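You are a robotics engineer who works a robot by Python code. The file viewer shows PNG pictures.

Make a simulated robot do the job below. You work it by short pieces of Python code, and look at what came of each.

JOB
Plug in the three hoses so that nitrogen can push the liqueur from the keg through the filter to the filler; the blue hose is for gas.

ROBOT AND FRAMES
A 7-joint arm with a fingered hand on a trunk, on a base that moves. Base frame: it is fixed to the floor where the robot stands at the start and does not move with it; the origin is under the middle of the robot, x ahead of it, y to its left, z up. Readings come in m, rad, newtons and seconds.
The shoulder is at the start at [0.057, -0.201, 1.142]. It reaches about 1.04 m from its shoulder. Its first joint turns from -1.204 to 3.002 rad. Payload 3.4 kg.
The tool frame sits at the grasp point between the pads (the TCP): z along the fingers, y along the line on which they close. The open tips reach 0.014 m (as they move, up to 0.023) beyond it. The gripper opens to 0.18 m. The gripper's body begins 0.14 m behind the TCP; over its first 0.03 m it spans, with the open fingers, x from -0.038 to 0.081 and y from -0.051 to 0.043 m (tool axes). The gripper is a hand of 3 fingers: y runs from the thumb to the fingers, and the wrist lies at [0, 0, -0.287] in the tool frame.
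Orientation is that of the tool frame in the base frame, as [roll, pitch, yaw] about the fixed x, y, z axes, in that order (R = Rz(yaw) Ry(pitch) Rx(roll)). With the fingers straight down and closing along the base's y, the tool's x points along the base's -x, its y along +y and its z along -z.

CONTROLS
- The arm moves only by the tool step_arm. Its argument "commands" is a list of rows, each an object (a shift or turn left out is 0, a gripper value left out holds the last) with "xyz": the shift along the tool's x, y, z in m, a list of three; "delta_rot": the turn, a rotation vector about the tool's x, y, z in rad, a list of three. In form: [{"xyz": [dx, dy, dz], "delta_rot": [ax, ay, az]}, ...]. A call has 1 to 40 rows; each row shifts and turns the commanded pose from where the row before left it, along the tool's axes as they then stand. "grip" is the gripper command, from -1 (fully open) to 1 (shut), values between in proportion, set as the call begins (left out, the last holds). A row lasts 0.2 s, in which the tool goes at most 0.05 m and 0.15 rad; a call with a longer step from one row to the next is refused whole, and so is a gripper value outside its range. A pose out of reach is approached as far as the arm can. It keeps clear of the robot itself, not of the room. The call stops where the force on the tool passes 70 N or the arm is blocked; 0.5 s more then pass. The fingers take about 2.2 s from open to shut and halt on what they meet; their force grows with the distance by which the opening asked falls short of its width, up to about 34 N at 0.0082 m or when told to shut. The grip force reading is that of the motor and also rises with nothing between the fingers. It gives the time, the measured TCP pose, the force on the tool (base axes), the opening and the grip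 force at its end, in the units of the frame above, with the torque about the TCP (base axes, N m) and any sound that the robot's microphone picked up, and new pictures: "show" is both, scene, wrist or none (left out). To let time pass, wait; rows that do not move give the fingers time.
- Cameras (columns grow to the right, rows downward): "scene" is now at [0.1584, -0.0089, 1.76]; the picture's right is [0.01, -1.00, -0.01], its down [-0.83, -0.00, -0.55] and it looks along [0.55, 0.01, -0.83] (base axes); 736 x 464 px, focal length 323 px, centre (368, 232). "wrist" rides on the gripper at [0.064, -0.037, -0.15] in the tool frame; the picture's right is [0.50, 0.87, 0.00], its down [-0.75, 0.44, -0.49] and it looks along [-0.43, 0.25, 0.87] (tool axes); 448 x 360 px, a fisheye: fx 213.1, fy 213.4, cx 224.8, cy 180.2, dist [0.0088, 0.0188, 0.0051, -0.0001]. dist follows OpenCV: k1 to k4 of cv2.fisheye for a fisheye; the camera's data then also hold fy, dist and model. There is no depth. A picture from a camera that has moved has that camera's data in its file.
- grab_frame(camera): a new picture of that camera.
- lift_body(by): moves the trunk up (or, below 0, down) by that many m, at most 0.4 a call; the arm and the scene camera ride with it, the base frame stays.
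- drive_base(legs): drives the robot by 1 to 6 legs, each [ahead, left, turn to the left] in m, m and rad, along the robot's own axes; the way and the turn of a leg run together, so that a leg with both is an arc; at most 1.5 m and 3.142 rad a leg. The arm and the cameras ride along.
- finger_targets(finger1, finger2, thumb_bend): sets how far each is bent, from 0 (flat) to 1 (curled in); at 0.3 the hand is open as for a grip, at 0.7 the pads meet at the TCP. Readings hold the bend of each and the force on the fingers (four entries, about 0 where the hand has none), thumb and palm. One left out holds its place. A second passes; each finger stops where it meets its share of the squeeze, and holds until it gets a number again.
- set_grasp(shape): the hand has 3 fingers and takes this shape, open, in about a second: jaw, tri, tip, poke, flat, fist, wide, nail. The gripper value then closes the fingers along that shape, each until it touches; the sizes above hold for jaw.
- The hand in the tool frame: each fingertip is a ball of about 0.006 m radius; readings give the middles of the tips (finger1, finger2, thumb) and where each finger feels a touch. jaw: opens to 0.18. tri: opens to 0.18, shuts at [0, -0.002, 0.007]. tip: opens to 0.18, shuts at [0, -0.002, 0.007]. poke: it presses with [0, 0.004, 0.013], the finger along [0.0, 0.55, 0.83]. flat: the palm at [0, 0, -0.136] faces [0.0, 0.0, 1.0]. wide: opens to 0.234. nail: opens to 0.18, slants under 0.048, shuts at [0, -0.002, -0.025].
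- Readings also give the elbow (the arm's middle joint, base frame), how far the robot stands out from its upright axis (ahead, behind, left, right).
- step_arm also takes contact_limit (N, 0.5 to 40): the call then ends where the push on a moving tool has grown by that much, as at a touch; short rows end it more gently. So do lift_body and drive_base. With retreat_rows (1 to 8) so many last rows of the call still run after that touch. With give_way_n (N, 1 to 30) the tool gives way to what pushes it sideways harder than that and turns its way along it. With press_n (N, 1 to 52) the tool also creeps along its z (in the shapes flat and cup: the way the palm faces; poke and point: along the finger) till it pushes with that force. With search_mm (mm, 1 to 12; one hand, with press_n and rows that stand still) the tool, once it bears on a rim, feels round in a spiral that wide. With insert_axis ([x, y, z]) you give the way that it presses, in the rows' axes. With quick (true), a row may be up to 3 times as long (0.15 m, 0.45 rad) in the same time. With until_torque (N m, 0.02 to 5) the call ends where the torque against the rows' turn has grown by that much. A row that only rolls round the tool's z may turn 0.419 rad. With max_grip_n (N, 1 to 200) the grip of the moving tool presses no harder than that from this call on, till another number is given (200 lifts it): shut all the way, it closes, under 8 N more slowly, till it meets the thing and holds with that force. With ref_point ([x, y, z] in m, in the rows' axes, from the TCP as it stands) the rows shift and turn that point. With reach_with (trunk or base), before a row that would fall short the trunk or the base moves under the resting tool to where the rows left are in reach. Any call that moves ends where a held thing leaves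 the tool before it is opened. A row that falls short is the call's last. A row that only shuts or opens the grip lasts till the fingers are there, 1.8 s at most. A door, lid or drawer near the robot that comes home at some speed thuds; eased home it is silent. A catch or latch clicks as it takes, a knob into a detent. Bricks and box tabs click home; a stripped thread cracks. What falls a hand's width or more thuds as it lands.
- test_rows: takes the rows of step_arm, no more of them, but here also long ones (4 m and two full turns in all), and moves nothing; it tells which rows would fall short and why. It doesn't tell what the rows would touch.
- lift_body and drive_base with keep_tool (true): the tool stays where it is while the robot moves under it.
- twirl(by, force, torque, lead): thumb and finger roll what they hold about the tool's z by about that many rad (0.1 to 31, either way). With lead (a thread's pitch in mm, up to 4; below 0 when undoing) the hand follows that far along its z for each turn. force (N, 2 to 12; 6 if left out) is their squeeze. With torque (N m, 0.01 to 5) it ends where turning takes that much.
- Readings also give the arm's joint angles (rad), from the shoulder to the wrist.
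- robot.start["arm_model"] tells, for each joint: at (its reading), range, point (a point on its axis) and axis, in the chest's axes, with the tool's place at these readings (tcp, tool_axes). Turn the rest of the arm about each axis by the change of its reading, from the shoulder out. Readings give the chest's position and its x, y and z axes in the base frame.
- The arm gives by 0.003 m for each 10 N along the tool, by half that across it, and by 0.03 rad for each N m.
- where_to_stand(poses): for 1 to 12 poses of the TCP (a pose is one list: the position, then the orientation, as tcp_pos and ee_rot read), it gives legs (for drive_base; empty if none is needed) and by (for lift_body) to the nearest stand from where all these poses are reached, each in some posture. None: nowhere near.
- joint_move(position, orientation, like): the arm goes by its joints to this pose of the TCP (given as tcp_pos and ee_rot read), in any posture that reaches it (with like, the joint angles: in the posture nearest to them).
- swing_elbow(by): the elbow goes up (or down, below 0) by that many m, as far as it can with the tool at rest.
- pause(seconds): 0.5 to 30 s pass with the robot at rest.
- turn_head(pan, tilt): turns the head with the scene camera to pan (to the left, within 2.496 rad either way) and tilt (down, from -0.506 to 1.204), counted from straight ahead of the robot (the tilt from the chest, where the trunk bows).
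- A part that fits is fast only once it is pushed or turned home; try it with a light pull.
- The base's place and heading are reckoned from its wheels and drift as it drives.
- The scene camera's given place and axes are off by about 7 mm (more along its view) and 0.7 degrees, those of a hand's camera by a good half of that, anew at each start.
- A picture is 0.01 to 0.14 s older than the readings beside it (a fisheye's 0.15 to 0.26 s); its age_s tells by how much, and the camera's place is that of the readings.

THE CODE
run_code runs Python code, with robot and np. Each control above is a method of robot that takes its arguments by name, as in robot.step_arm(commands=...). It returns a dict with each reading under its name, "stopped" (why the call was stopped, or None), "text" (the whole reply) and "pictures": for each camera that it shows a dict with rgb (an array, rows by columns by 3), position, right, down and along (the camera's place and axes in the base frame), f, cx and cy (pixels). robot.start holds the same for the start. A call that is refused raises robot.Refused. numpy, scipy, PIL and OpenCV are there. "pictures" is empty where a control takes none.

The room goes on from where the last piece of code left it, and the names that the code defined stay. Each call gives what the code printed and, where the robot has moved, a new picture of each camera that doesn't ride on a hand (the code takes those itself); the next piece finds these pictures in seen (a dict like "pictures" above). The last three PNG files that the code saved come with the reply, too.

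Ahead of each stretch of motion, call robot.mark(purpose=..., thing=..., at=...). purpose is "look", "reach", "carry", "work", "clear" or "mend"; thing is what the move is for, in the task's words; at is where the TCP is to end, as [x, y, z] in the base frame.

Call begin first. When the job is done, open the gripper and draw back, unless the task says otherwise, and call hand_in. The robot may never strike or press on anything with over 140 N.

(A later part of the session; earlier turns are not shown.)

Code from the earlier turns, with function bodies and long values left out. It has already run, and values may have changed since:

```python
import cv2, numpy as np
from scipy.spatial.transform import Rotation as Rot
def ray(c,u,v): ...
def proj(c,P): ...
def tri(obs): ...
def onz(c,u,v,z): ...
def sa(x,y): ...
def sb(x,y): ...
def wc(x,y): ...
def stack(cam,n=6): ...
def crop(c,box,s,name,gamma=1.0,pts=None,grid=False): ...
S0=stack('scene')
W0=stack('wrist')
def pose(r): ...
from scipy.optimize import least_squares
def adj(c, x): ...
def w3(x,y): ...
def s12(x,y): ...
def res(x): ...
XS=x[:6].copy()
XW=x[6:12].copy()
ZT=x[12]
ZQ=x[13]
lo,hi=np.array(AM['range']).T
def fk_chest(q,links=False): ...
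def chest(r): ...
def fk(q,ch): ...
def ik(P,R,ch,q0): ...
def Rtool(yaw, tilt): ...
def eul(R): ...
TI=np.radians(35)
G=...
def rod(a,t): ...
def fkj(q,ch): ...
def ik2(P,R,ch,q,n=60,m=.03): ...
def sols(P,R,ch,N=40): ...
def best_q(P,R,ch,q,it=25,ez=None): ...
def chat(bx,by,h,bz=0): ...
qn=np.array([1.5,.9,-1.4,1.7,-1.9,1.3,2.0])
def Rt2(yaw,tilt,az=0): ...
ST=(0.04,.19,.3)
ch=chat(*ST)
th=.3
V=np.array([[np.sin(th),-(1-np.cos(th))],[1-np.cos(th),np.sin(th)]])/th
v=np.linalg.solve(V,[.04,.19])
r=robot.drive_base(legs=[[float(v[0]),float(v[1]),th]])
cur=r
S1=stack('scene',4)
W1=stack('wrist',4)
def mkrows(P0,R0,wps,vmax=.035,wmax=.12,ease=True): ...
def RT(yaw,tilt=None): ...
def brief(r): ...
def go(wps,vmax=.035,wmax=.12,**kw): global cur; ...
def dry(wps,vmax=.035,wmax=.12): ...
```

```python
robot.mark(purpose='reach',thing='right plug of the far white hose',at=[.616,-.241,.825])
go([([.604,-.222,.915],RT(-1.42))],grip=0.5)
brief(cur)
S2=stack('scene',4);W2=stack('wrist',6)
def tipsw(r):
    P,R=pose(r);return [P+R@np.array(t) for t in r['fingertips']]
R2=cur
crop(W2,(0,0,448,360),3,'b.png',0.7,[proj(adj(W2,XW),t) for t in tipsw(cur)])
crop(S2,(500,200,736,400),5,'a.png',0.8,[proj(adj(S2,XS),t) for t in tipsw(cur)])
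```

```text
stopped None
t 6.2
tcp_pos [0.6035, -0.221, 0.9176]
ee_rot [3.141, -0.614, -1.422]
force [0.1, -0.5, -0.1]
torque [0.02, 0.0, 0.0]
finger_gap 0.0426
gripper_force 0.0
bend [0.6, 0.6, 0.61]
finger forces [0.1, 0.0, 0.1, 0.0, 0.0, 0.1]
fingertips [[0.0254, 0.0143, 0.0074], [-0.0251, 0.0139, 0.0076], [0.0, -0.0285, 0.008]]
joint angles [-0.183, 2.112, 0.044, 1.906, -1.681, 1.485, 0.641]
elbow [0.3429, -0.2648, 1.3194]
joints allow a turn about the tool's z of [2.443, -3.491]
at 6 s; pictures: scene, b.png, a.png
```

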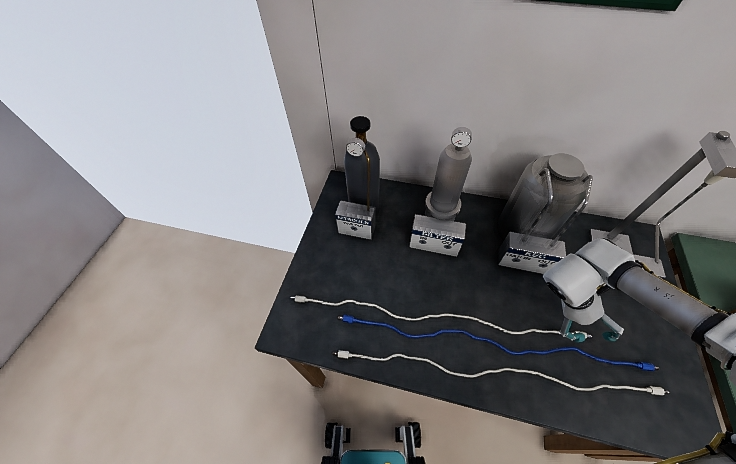

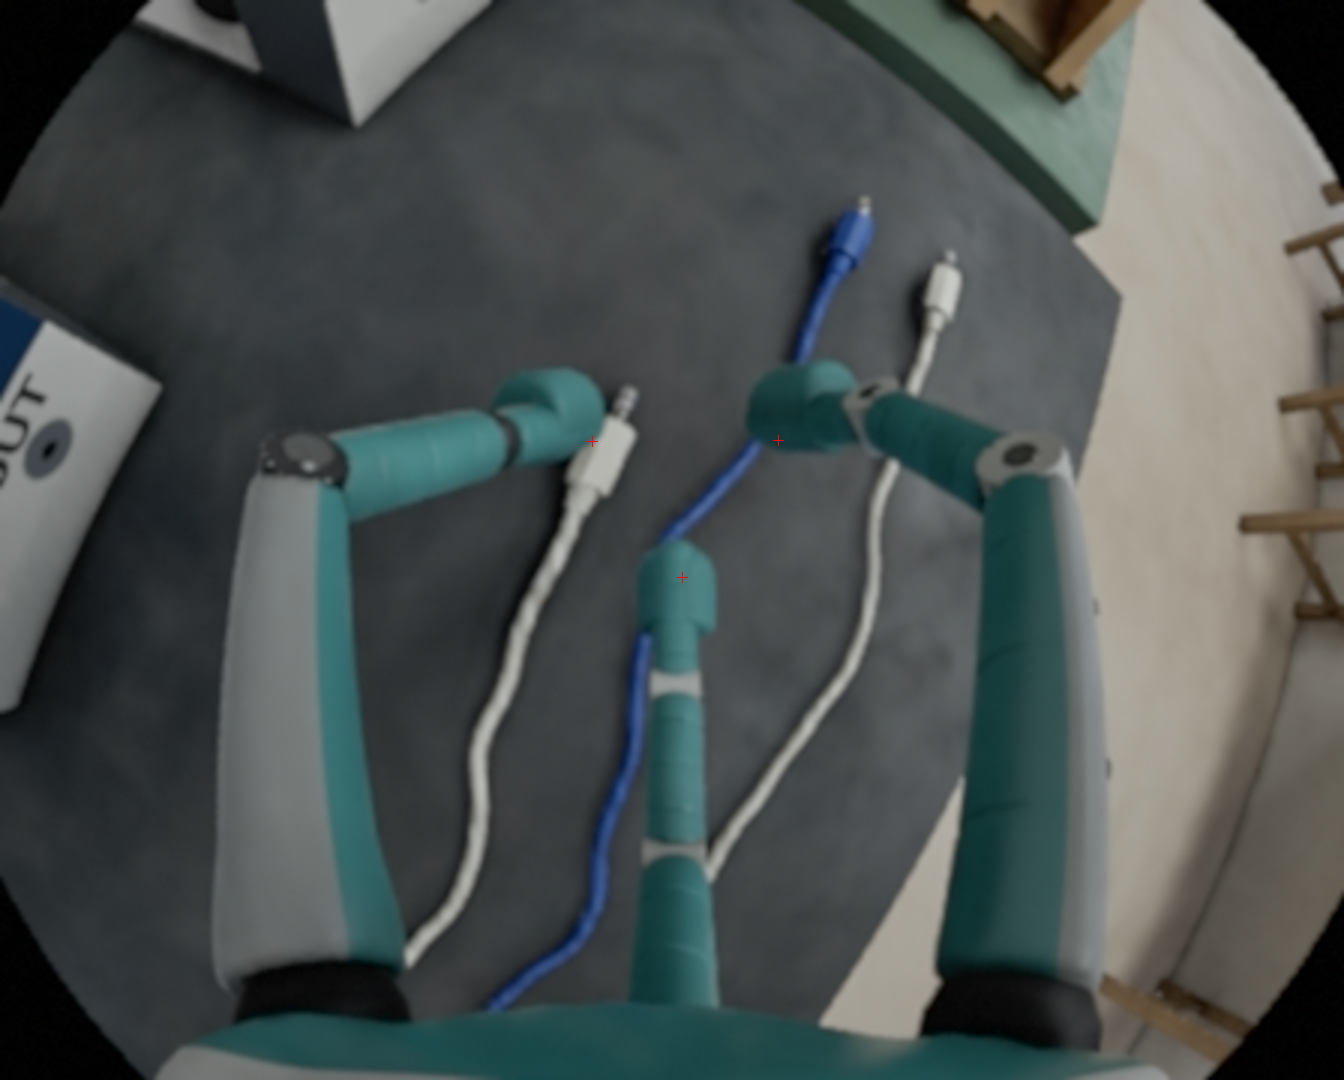

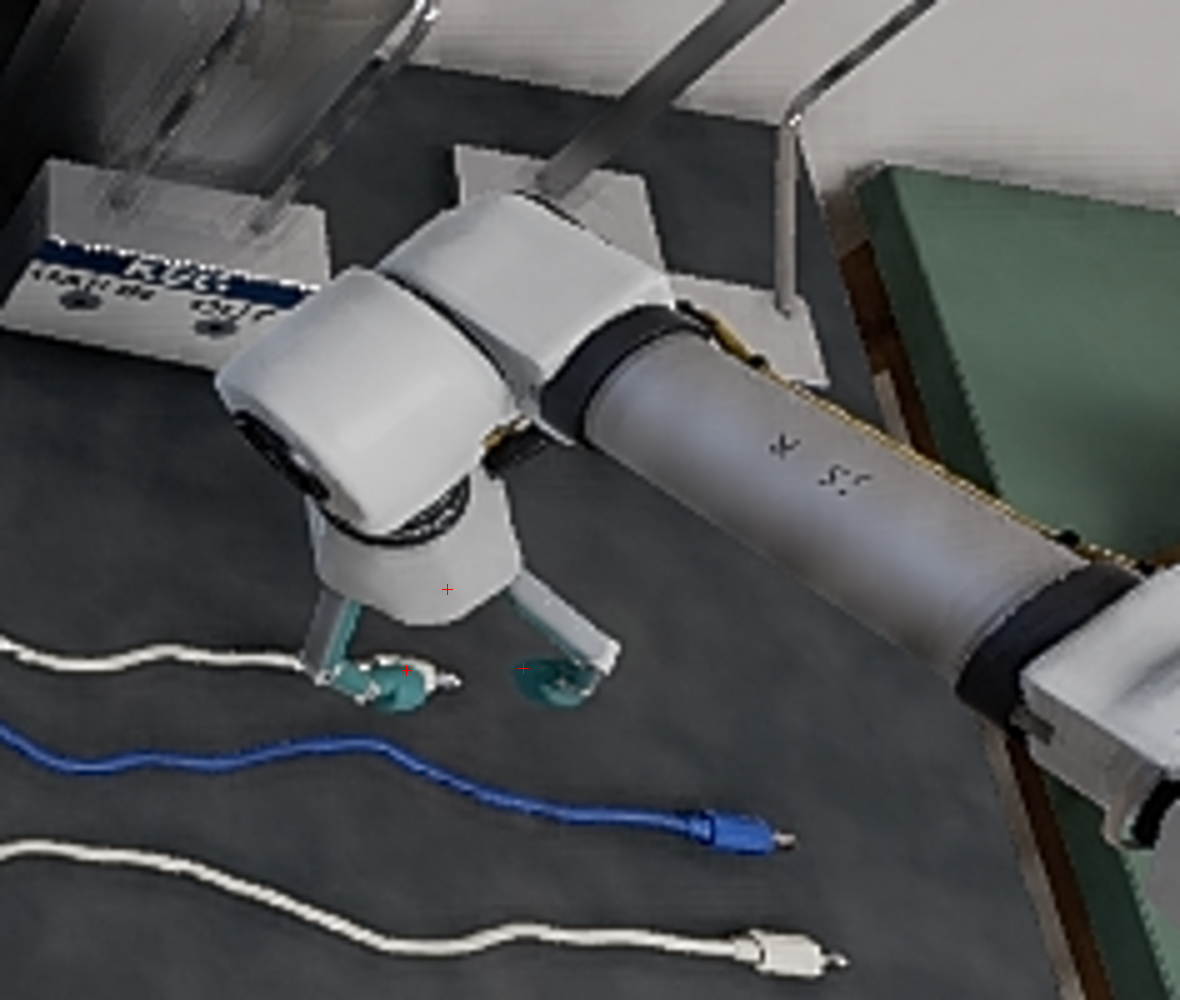

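```python
def toolcam(c,r,X=None):
    c=adj(c,XW if X is None else X);P,R=pose(r);d=dict(c)
    d['position']=R.T@(c['position']-P)
    for k in('right','down','along'):d[k]=R.T@c[k]
    return d
Wt=toolcam(W2,R2);print(Wt['position'],Wt['right'],Wt['along'])
def onplane(c,uv,n,d):
    o,v=ray(c,*uv);n=np.array(n,float);return o+v*(d-o@n)/(v@n)
for n,uv,xo in [('knuckle',(308,455),.007),('dip',(510,435),.004),('cap',(497,400),0),('cap',(540,368),0),('cap',(590,380),0),('cap',(603,410),0),('cap',(595,440),0),('cap',(565,455),0)]:
    print(n,onplane(Wt,w3(*uv),[1,0,0],xo))
n1=[.5,-.866,0]
for n,uv,xo in [('knuckle',(1020,455),.007),('dip',(868,395),.004),('cap',(850,372),0),('cap',(820,362),0),('cap',(775,370),0),('cap',(748,410),0),('cap',(765,445),0),('cap',(810,452),0)]:
    q=onplane(Wt,w3(*uv),n1,xo);print(n,q,q@[.866,.5,0])
crop(W2,(155,105,305,225),9,'a.png',0.8)
crop(W2,(0,80,90,250),7,'b.png',0.8)
crop(W2,(255,55,345,135),12,'c.png',0.8)
```

```text
[ 0.0628 -0.0387 -0.1519] [0.4997 0.8662 0.0003] [-0.4274  0.2463  0.8699]
knuckle [ 0.007  -0.0723 -0.0689]
dip [ 0.004  -0.047  -0.0215]
cap [ 0.     -0.0556  0.0032]
cap [ 0.     -0.0519  0.0435]
cap [ 0.     -0.0359  0.057 ]
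cap [ 0.     -0.0283  0.0352]
cap [ 0.     -0.0277  0.0095]
cap [ 0.     -0.0336 -0.0086]
knuckle [ 0.0615  0.0274 -0.0625] 0.06691938725529717
dip [ 0.0495  0.024  -0.0024] 0.05483005297349143
cap [0.0494 0.0285 0.0299] 0.05703717149749829
cap [0.0451 0.026  0.0519] 0.0520486318129048
cap [0.0327 0.0189 0.0676] 0.03774809674160443
cap [0.0207 0.0119 0.042 ] 0.02388650949600175
cap [0.0219 0.0126 0.009 ] 0.025246833590957016
cap [ 0.0305  0.0176 -0.0084] 0.03521873133160912
at 6 s; pictures: a.png, b.png, c.png
```

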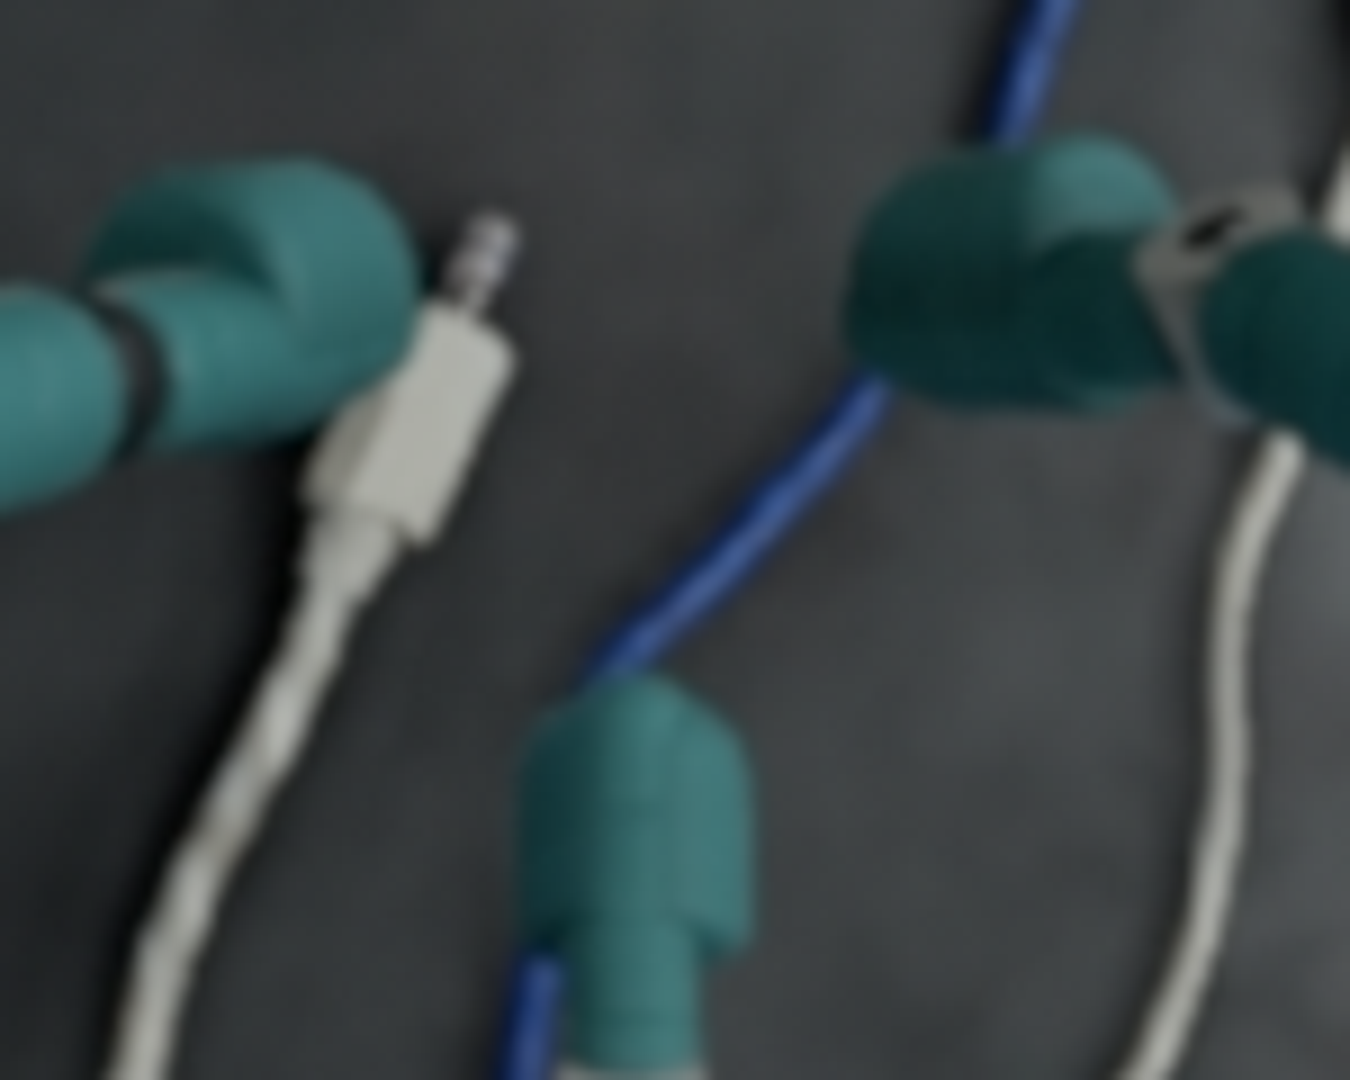

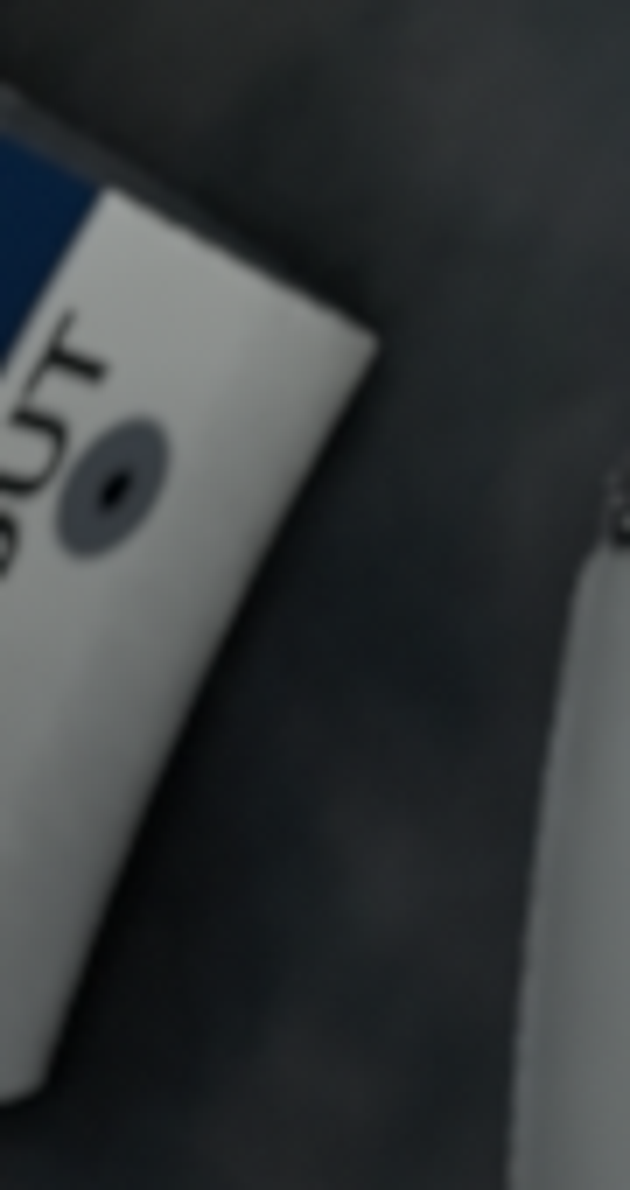

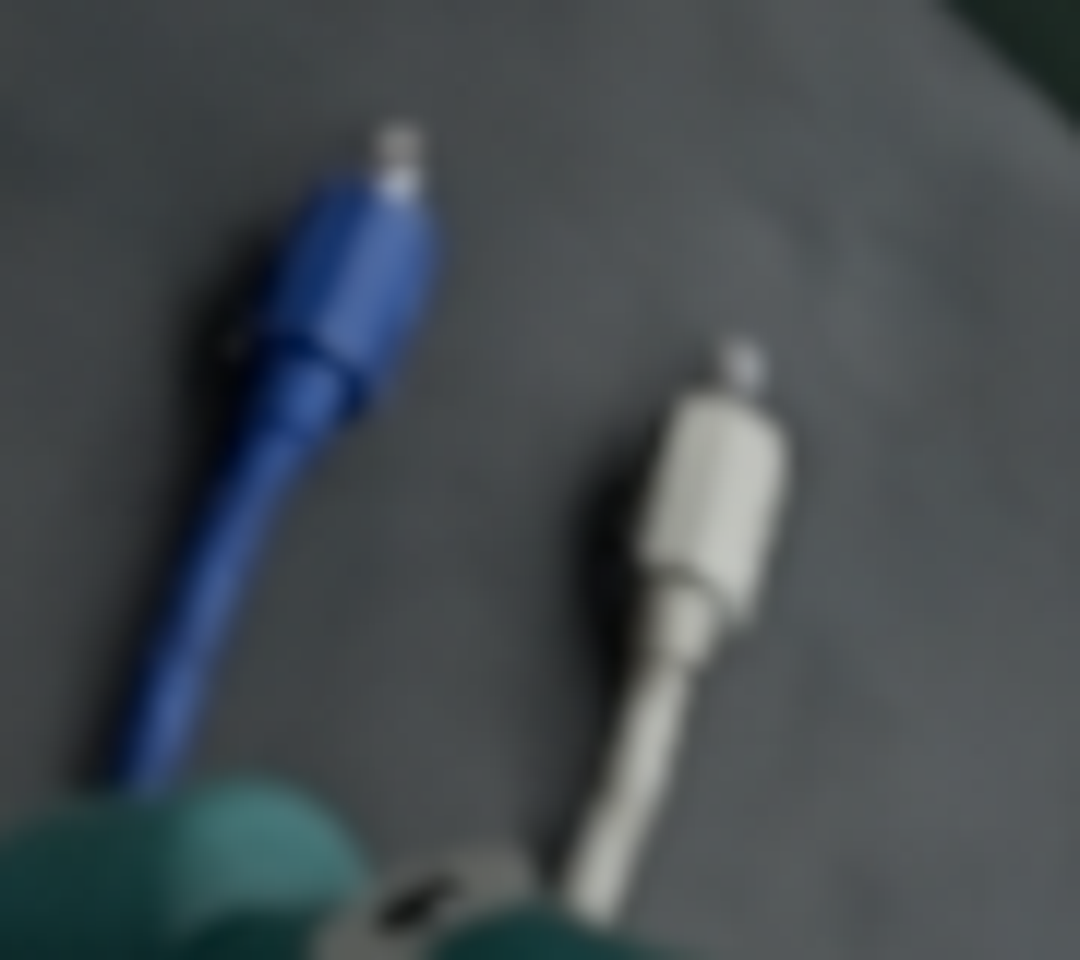

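```python
crop(W1,(20,85,180,225),8,'a.png',0.8)
crop(W1,(80,0,150,95),11,'b.png',0.8)
crop(W2,(90,0,180,60),12,'c.png',0.8)
```

```text
at 6 s; pictures: a.png, b.png, c.png
```

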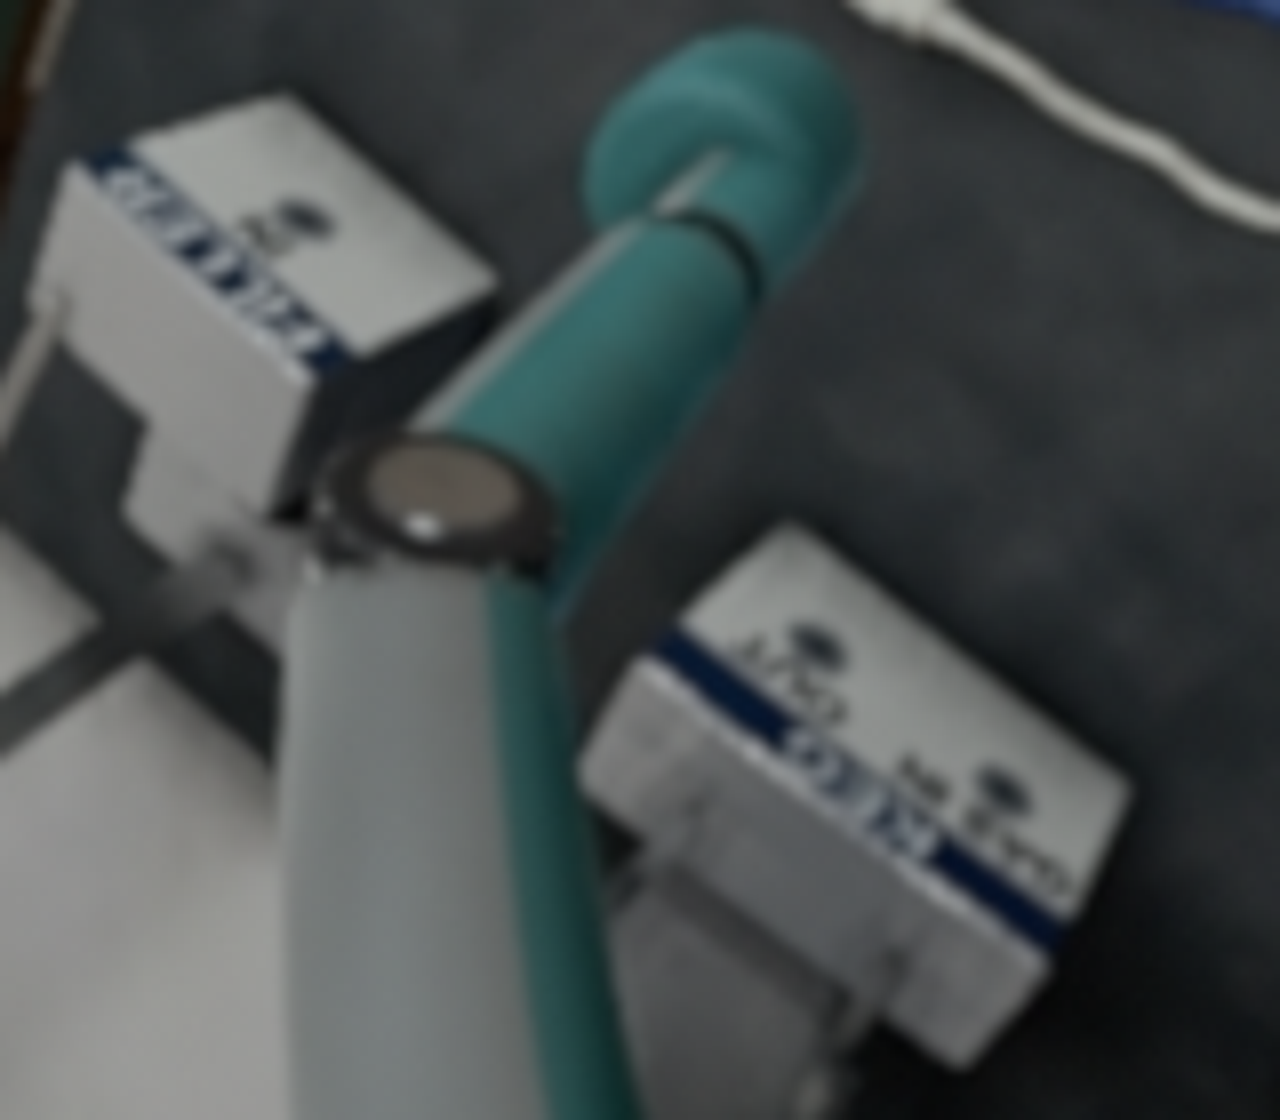

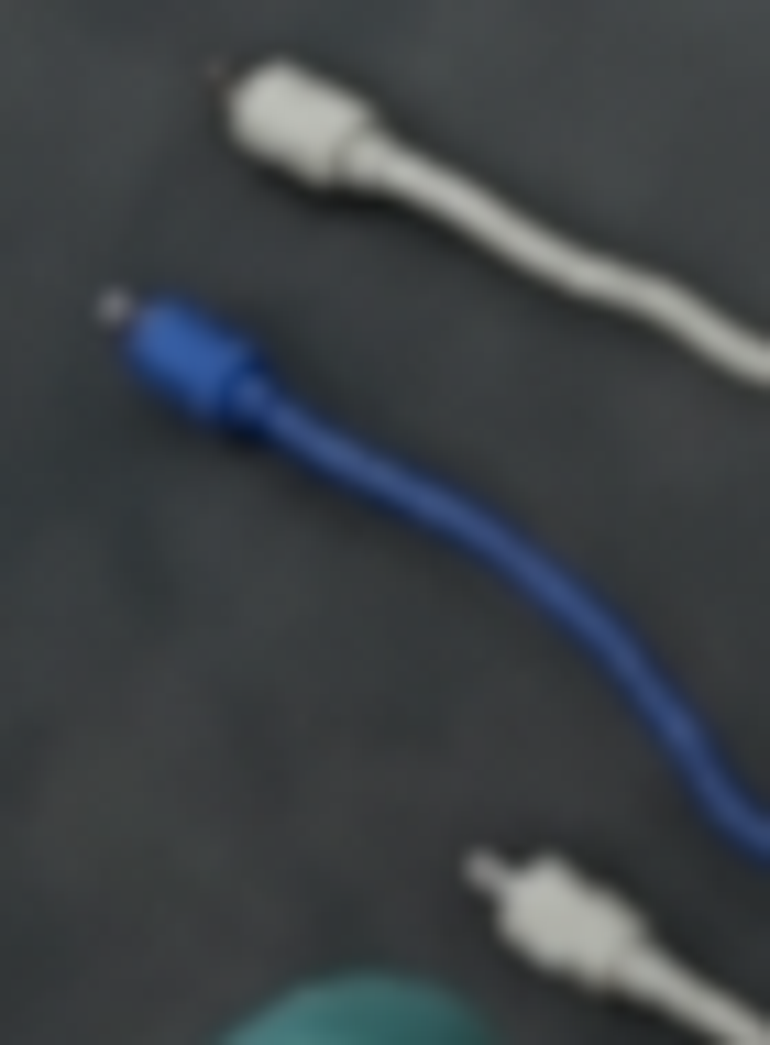

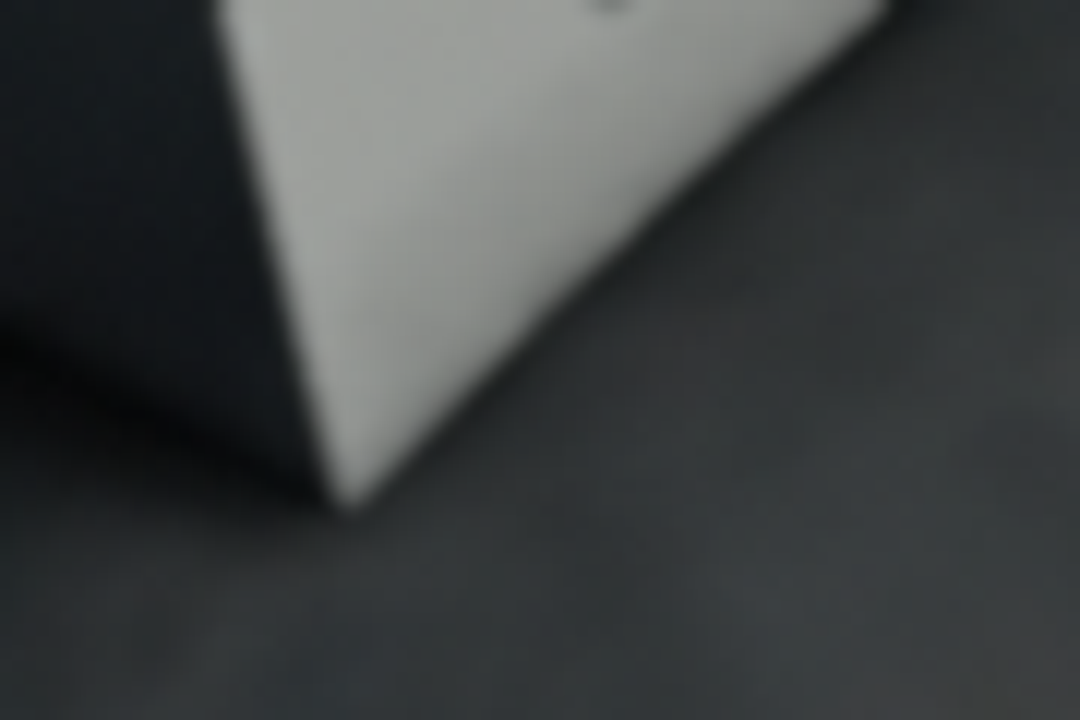

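```python
def cp(box,s): return lambda x,y:(box[0]+x/s-.5,box[1]+y/s-.5)
a1=cp((20,85),8);b1=cp((80,0),11);c2=cp((90,0),12);b2=cp((0,80),7);a2=cp((155,105),9);d2=cp((255,55),12);s1=cp((280,180),3.5);s2=cp((500,200),5)
VIEW={'S0':S0,'W0':W0,'S1':S1,'W1':W1,'W2':W2,'S2':S2}
OBS=[]
def ob(n,v,uv,sg=.5):OBS.append((n,v,np.array(uv,float),sg))
ob('fill_bl','W1',a1(500,280));ob('fill_bl','W2',c2(348,522));ob('fill_bl','W0',w3(528,690));ob('fill_bl','S0',sa(1147,664))
ob('fill_br','W1',a1(287,90));ob('fill_br','W0',w3(432,655));ob('fill_br','S0',sa(1280,657))
ob('P_fill','W1',a1(305,221),.3);ob('P_fill','W0',w3(467,703));ob('P_fill','S0',sa(1226,628))
ob('keg_br','W1',a1(793,518));ob('keg_br','W2',b2(383,343));ob('keg_br','S0',sa(989,676))
ob('keg_bl','W1',a1(1136,787));ob('keg_bl','S1',s1(764,297));ob('keg_bl','S0',sa(807,688));ob('keg_bl','W2',b2(42,1092),1.)
ob('P_kout','W1',a1(817,648),.3);ob('P_kout','W2',b2(114,488),.3);ob('P_kout','S2',s2(214,328));ob('P_kout','S0',sa(946,646))
ob('P_kin','W1',a1(1003,791),.3);ob('P_kin','S2',s2(80,301));ob('P_kin','W0',w3(733,793));ob('P_kin','S0',sa(851,651))
ob('P_fout','W1',w3(613,678));ob('P_fout','S1',s1(588,233));ob('P_fout','W0',w3(872,829));ob('P_fout','S0',sa(602,666))
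ob('P_fin','S1',s1(501,217));ob('P_fin','W0',w3(918,838));ob('P_fin','S0',sa(506,672))
ob('P_n2','S1',s1(260,169));ob('P_n2','W1',w3(811,804));ob('P_n2','S0',sa(230,691))
ob('fil_br','W1',w3(586,629));ob('fil_br','S1',s1(619,268));ob('fil_br','W0',w3(844,795));ob('fil_br','S0',sa(656,696))
ob('fil_bl','S1',s1(455,235));ob('fil_bl','S0',sa(471,708))
ob('n2_br','W1',w3(774,757));ob('n2_br','S1',s1(323,207));ob('n2_br','S0',sa(320,717))
ob('n2_bl','S1',s1(205,187));ob('n2_bl','S0',sa(180,726))
ob('c_Ar','W1',b1(570,922));ob('c_Ar','W2',a2(410,425));ob('c_Ar','W0',w3(652,605));ob('c_Ar','S0',s12(260,207))
ob('c_br','W1',b1(195,362));ob('c_br','W2',d2(352,292));ob('c_br','W0',w3(513,502));ob('c_br','S0',s12(918,332));ob('c_br','S2',s2(742,834))
ob('c_Br','W1',b1(300,122));ob('c_Br','W2',d2(715,505));ob('c_Br','W0',w3(523,444));ob('c_Br','S0',s12(1030,538));ob('c_Br','S2',s2(788,955))
ob('c_Al','S1',s1(72,415));ob('c_Al','S0',sb(128,302));ob('c_bl','S1',s1(240,486));ob('c_bl','S0',sb(338,320));ob('c_bl','W1',w3(973,618))
ob('c_Bl','S1',s1(223,610));ob('c_Bl','S0',sb(336,459))
ob('tc1','W2',w3(1122,296));ob('tc1','W0',w3(438,228));ob('tc1','S0',(500+366/5-.5,170+885/5-.5))
def drift(c,d):
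    Rz=Rot.from_euler('z',d[2]).as_matrix();e=dict(c);e['position']=Rz@c['position']+[d[0],d[1],0]
    for k in('right','down','along'):e[k]=Rz@c[k]
    return e
def BA(verbose=True):
    global XS,XW,ZT,ZQ,PTS,ZC
    names=sorted({o[0] for o in OBS})
    def zof(n,x): return x[13] if n[:2]=='P_' else x[12]+x[14] if n[:2]=='c_' else x[12]
    def res(x):
        cams={k:adj(c,x[:6] if k[0]=='S' else x[6:12]) for k,c in VIEW.items()}
        for k in('S0','W0'):cams[k]=drift(cams[k],x[15:18])
        r=[]
        for n,v,uv,sg in OBS:
            i=names.index(n);r+=list((proj(cams[v],np.r_[x[18+2*i:20+2*i],zof(n,x)])-uv)/sg)
        r+=list(x[:3]/.008)+list(x[3:6]/.005)+list(x[6:9]/.005)+list(x[9:12]/.003)+[(x[14]-.009)/.002]+list(x[15:18]/[.005,.005,.01])
        wt=toolcam(W0,robot.start,x[6:12])
        r.append((proj(wt,np.array([-.0824,.0476,.0075]))[0]-w3(677,0)[0])/.7)
        wt=toolcam(W2,R2,x[6:12])
        r.append((.5*(proj(wt,np.array([.0251,.0145,.0075]))[0]+proj(wt,np.array([0,-.029,.0075]))[0])-a2(.5*(420+843),0)[0])/.7)
        return np.array(r)
    x0=np.r_[np.zeros(12),.813,.86,.009,0,0,0]
    for n in names:
        o=[o for o in OBS if o[0]==n][0];x0=np.r_[x0,onz(VIEW[o[1]],*o[2],.83)[:2]]
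    s=least_squares(res,x0,loss='soft_l1',x_scale=.01);x=s.x
    C=np.linalg.inv(s.jac.T@s.jac);sd=np.sqrt(np.diag(C))
    XS,XW,ZT,ZQ,ZC=x[:6],x[6:12],x[12],x[13],x[14]
    PTS={n:np.r_[x[18+2*i:20+2*i],zof(n,x)] for i,n in enumerate(names)}
    if verbose:
        print('XS',XS,'XW',XW,'sd',sd[6:12]);print('z',x[12:15],sd[12:15],'drift',x[15:18],'rms',np.sqrt(np.mean(s.fun**2)))
        for i,n in enumerate(names):print(n,PTS[n],sd[18+2*i:20+2*i])
        for i,o in enumerate(OBS):
            if np.abs(s.fun[2*i:2*i+2]).max()>2.2:print('  res',o[0],o[1],s.fun[2*i:2*i+2])
BA()
Wc=adj(W2,XW)
for n,uv,h in [('tip',(497,215),.009),('front mid',(470,325),.012),('frontR',(517,358),.012),('rearR',(428,548),.012),('rearL',(302,495),.006),('rear top L',(335,490),.018),('relief end',(332,590),.009),('hose',(270,745),.004),('hoseL',(245,730),.004),('hoseR',(295,757),.004)]:
    print(n,onz(Wc,*a2(*uv),ZT+h))
```

```text
XS [ 0.0001 -0.0075  0.007  -0.0002  0.0061  0.0056] XW [-0.003  -0.0067  0.0008  0.0015  0.0072  0.0006] sd [0.0029 0.0028 0.0037 0.0009 0.0019 0.002 ]
z [0.8235 0.8697 0.0098] [0.0027 0.0029 0.0012] drift [0.0002 0.0017 0.0035] rms 0.5662814040768053
P_fill [ 0.8076 -0.3533  0.8697] [0.0022 0.0018]
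P_fin [0.7621 0.2525 0.8697] [0.0026 0.002 ]
P_fout [0.7686 0.1732 0.8697] [0.0024 0.0017]
P_kin [ 0.7838 -0.0353  0.8697] [0.0019 0.0011]
P_kout [ 0.7894 -0.1144  0.8697] [0.0019 0.001 ]
P_n2 [0.7444 0.4804 0.8697] [0.0032 0.0028]
c_Al [0.4763 0.5606 0.8333] [0.0031 0.0033]
c_Ar [ 0.6183 -0.2338  0.8333] [0.0011 0.0014]
c_Bl [0.3656 0.3795 0.8333] [0.0024 0.0028]
c_Br [ 0.5273 -0.4137  0.8333] [0.0014 0.0018]
c_bl [0.4625 0.4006 0.8333] [0.0024 0.0026]
c_br [ 0.5831 -0.3985  0.8333] [0.0014 0.0018]
fil_bl [0.758  0.2909 0.8235] [0.0029 0.0022]
fil_br [0.7707 0.1344 0.8235] [0.0024 0.0017]
fill_bl [ 0.8006 -0.2944  0.8235] [0.0018 0.0017]
fill_br [ 0.8089 -0.4107  0.8235] [0.0026 0.0021]
keg_bl [0.7783 0.0034 0.8235] [0.0021 0.0013]
keg_br [ 0.7899 -0.1537  0.8235] [0.0019 0.0012]
n2_bl [0.7387 0.5389 0.8235] [0.0036 0.0029]
n2_br [0.7497 0.4208 0.8235] [0.0032 0.0025]
tc1 [ 0.3947 -0.5585  0.8235] [0.002  0.0024]
tip [ 0.6252 -0.264   0.8325]
front mid [ 0.6196 -0.2484  0.8355]
frontR [ 0.6121 -0.2485  0.8355]
rearR [ 0.6076 -0.2209  0.8355]
rearL [ 0.6246 -0.2181  0.8295]
rear top L [ 0.6219 -0.219   0.8415]
relief end [ 0.6145 -0.2098  0.8325]
hose [ 0.6096 -0.1891  0.8275]
hoseL [ 0.6134 -0.1888  0.8275]
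hoseR [ 0.606  -0.1896  0.8275]
at 6 s; pictures: none, as the robot has not moved
```

```python
TI=np.radians(28)
cur=robot.finger_targets(finger1=.692,finger2=.692,thumb_bend=.565)
brief(cur)
def tcp_for(body_front,yaw,R,off):
    # off: where the middle of the plug's front face is to sit, in the tool frame
    return np.array(body_front)-R@np.array(off)
def offvec(tilt,s=.0205,y=-.0145,dz=.002):
    f=np.array([np.cos(tilt),0,np.sin(tilt)]);dn=np.array([-np.sin(tilt),0,np.cos(tilt)])
    return np.array([0,y,.0075])+s*f+dz*dn
yaw=-1.39;Rg=RT(yaw)
F=PTS['c_Ar']+.015*np.array([np.cos(yaw),np.sin(yaw),0])
Pg=tcp_for(F,yaw,Rg,offvec(TI));print(Pg,Rg@np.array([np.cos(TI),0,np.sin(TI)]))
go([(Pg+[0,0,.035],Rg)],vmax=.02)
brief(cur);R3=cur
W3=stack('wrist',6);S3=stack('scene',4)
crop(W3,(0,0,448,360),3,'b.png',0.7,[proj(adj(W3,XW),t) for t in tipsw(cur)])
crop(W3,(165,100,285,210),10,'a.png',0.9)
crop(S3,(520,260,660,370),8,'c.png',0.8,[proj(adj(S3,XS),t) for t in tipsw(cur)])
```

```text
stopped None
t 7.0
tcp_pos [0.6034, -0.2211, 0.9171]
ee_rot [3.141, -0.614, -1.422]
force [0.2, 0.5, 0.8]
torque [0.0, -0.02, -0.01]
finger_gap 0.0279
gripper_force 0.1
bend [0.69, 0.69, 0.56]
finger forces [0.0, 0.0, 0.0, 0.0, 0.1, 0.0]
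fingertips [[0.0085, 0.0059, 0.0088], [-0.0083, 0.0052, 0.0084], [0.0001, -0.037, 0.0078]]
joint angles [-0.185, 2.112, 0.044, 1.906, -1.682, 1.484, 0.642]
elbow [0.338, -0.2646, 1.319]
mean force [0.11, 0.02, 0.03]
[ 0.6024 -0.2275  0.8419] [ 0.1798 -0.9837 -0.    ]
stopped None
t 8.2
tcp_pos [0.6026, -0.2283, 0.8782]
ee_rot [-3.141, -0.49, -1.389]
force [0.2, -0.3, 0.1]
torque [0.0, 0.04, -0.02]
finger_gap 0.0279
gripper_force 0.1
bend [0.69, 0.69, 0.56]
finger forces [0.1, 0.0, 0.1, 0.0, 0.0, 0.1]
fingertips [[0.0085, 0.0059, 0.0088], [-0.0083, 0.0052, 0.0084], [0.0001, -0.037, 0.0078]]
joint angles [-0.098, 1.995, -0.054, 1.883, -1.7, 1.41, 0.541]
elbow [0.3241, -0.2914, 1.2886]
joints allow a turn about the tool's z of [2.443, -3.491]
at 8 s; pictures: scene, b.png, a.png, c.png
```

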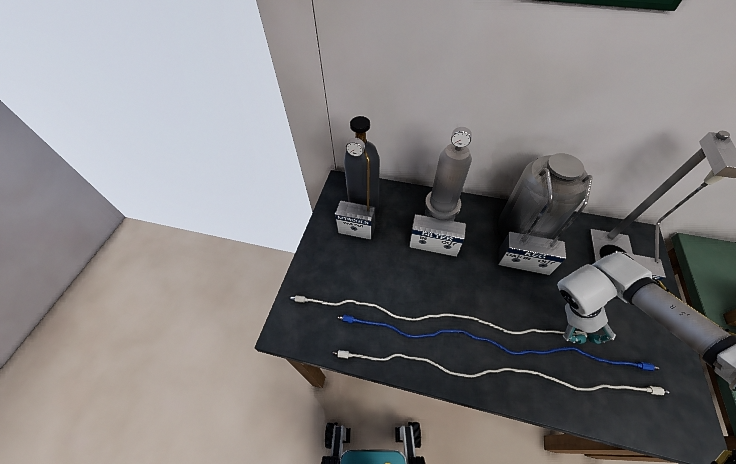

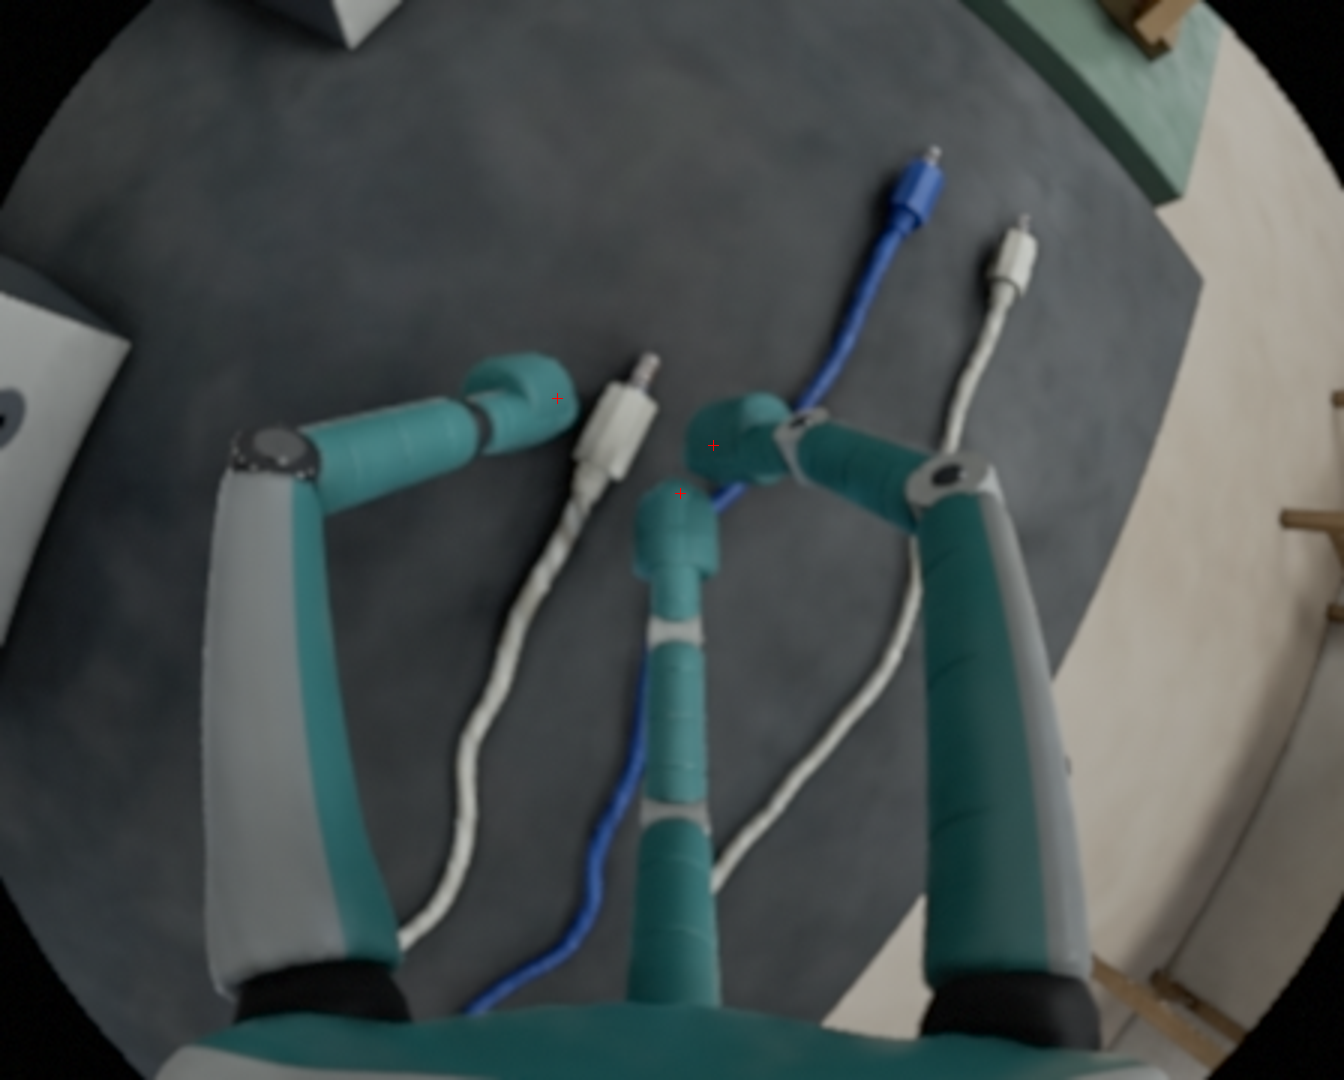

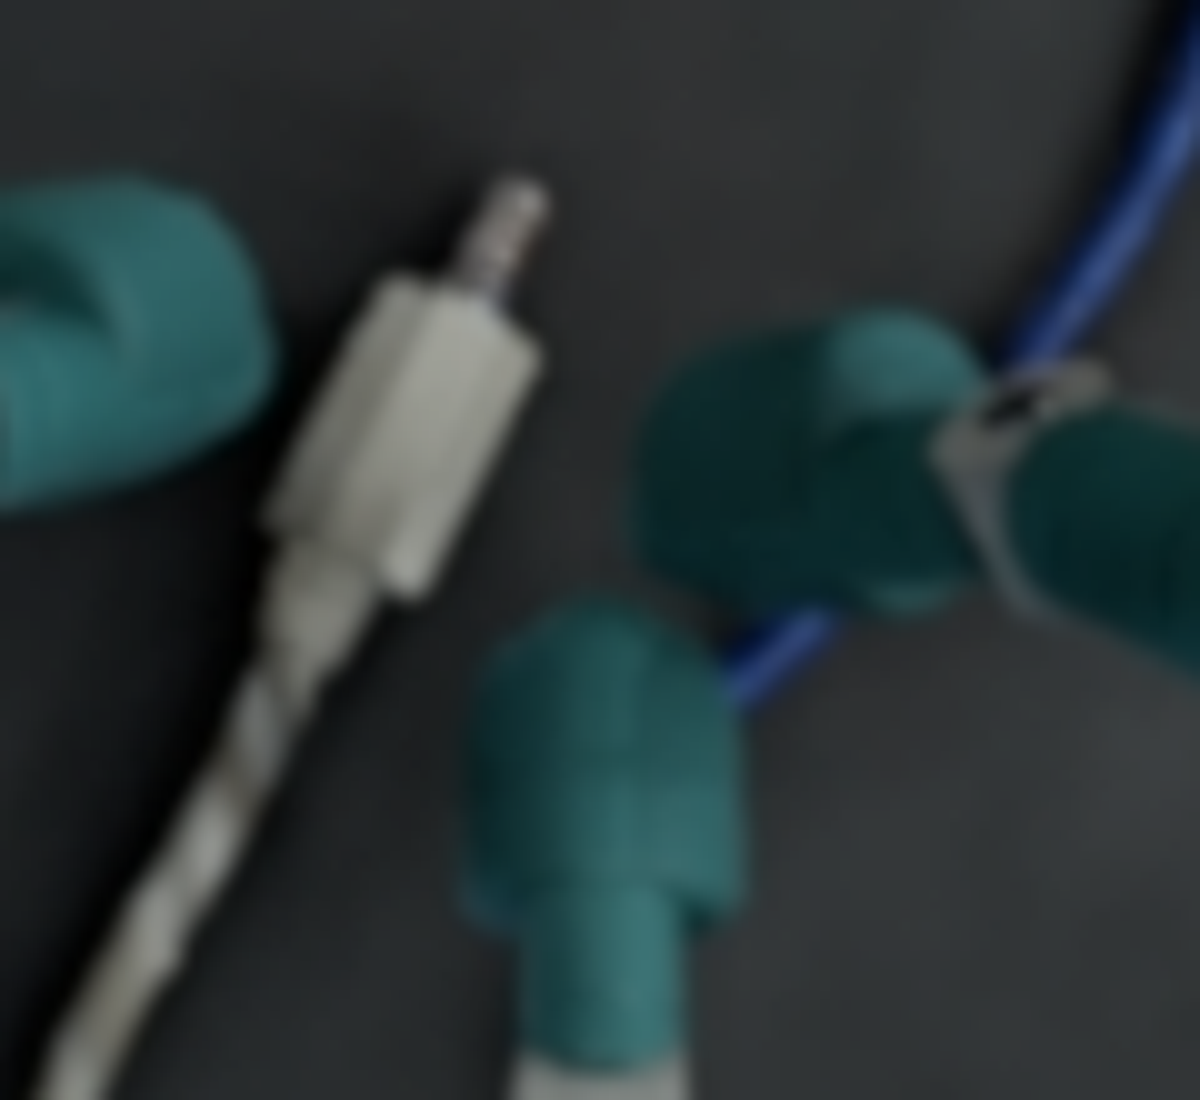

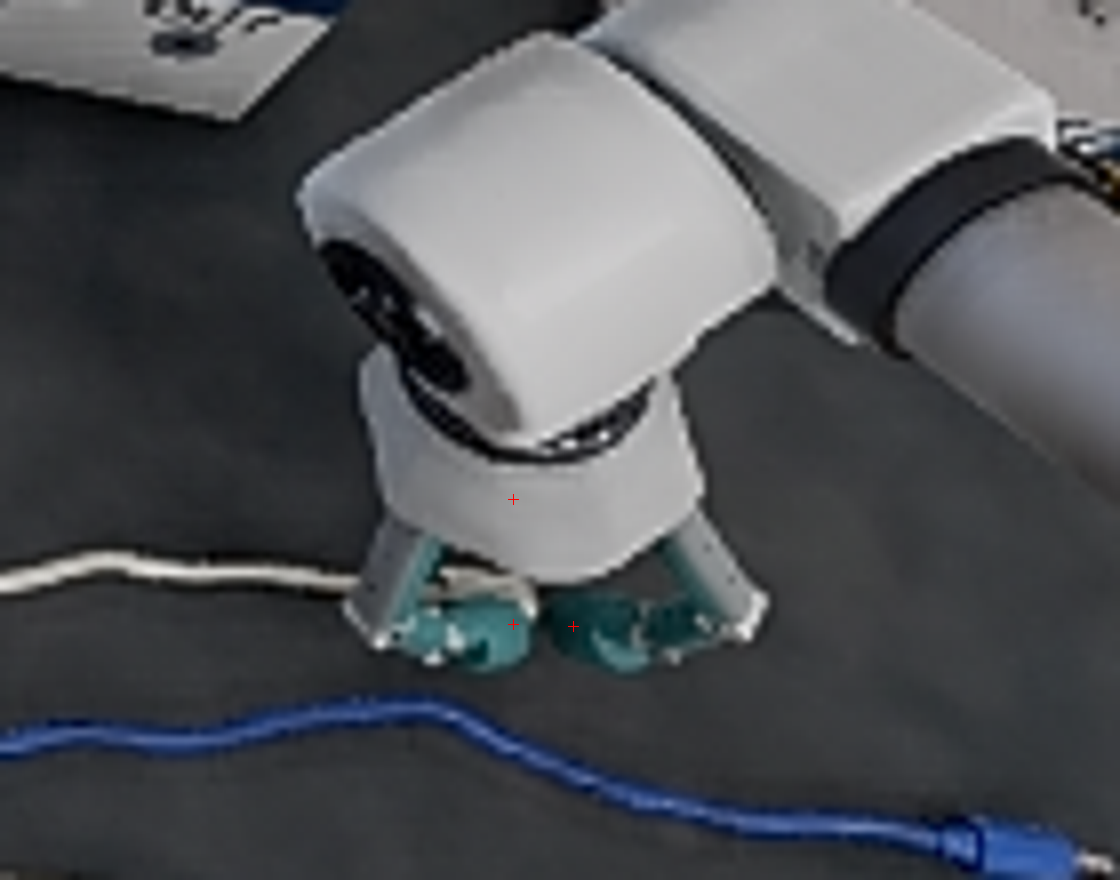

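```python
VIEW['W3']=W3;VIEW['S3']=S3
a3=cp((165,100),10);s3=cp((520,260),8)
ob('fill_bl','W3',w3(351,50));ob('keg_br','W3',w3(132,345));ob('tc1','W3',w3(1205,281));ob('c_Ar','W3',a3(402,432));ob('c_br','W3',w3(917,193));ob('c_Br','W3',w3(1016,261))
ob('keg_br','S3',s3(236,123));ob('P_kout','S3',s3(184,44))
BA()
crop(W3,(180,110,230,175),18,'a.png',1.6)
crop(W3,(285,40,355,110),15,'b.png',1.2)
crop(W3,(0,90,60,170),12,'c.png',.8)
```

```text
XS [-0.0001 -0.0098  0.0057 -0.0036  0.006   0.0002] XW [-0.0009 -0.0011  0.0007  0.0008  0.0089 -0.0012] sd [0.0029 0.0029 0.0037 0.0008 0.0019 0.0019]
z [0.8198 0.8675 0.0093] [0.0029 0.0031 0.0014] drift [-0.001  -0.0015  0.0033] rms 1.0501927346495863
P_fill [ 0.8087 -0.3529  0.8675] [0.0023 0.0018]
P_fin [0.7621 0.2572 0.8675] [0.0027 0.0021]
P_fout [0.7687 0.1772 0.8675] [0.0023 0.0018]
P_kin [ 0.7843 -0.033   0.8675] [0.0019 0.0012]
P_kout [ 0.7906 -0.1125  0.8675] [0.0019 0.0011]
P_n2 [0.7438 0.4869 0.8675] [0.0033 0.0029]
c_Al [0.474  0.5681 0.8291] [0.0032 0.0034]
c_Ar [ 0.6185 -0.2342  0.8291] [0.0011 0.0013]
c_Bl [0.3625 0.3848 0.8291] [0.0025 0.0029]
c_Br [ 0.5274 -0.4151  0.8291] [0.0015 0.0018]
c_bl [0.4602 0.4067 0.8291] [0.0025 0.0028]
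c_br [ 0.5836 -0.3996  0.8291] [0.0016 0.0017]
fil_bl [0.7584 0.2961 0.8198] [0.0028 0.0023]
fil_br [0.7715 0.1385 0.8198] [0.0024 0.0018]
fill_bl [ 0.8019 -0.2945  0.8198] [0.0018 0.0016]
fill_br [ 0.8106 -0.4113  0.8198] [0.0026 0.002 ]
keg_bl [0.7794 0.0064 0.8198] [0.0019 0.0014]
keg_br [ 0.7909 -0.1522  0.8198] [0.0018 0.0012]
n2_bl [0.7386 0.5464 0.8198] [0.0036 0.0031]
n2_br [0.7498 0.4274 0.8198] [0.0031 0.0027]
tc1 [ 0.3933 -0.5613  0.8198] [0.0021 0.0024]
  res c_br W2 [-5.249   1.2696]
  res c_Br W2 [-6.2547  0.8952]
  res tc1 W2 [-4.5072  0.7459]
  res tc1 W3 [ 3.7876 -0.4569]
  res c_br W3 [ 2.9771 -1.8925]
at 8 s; pictures: a.png, b.png, c.png
```

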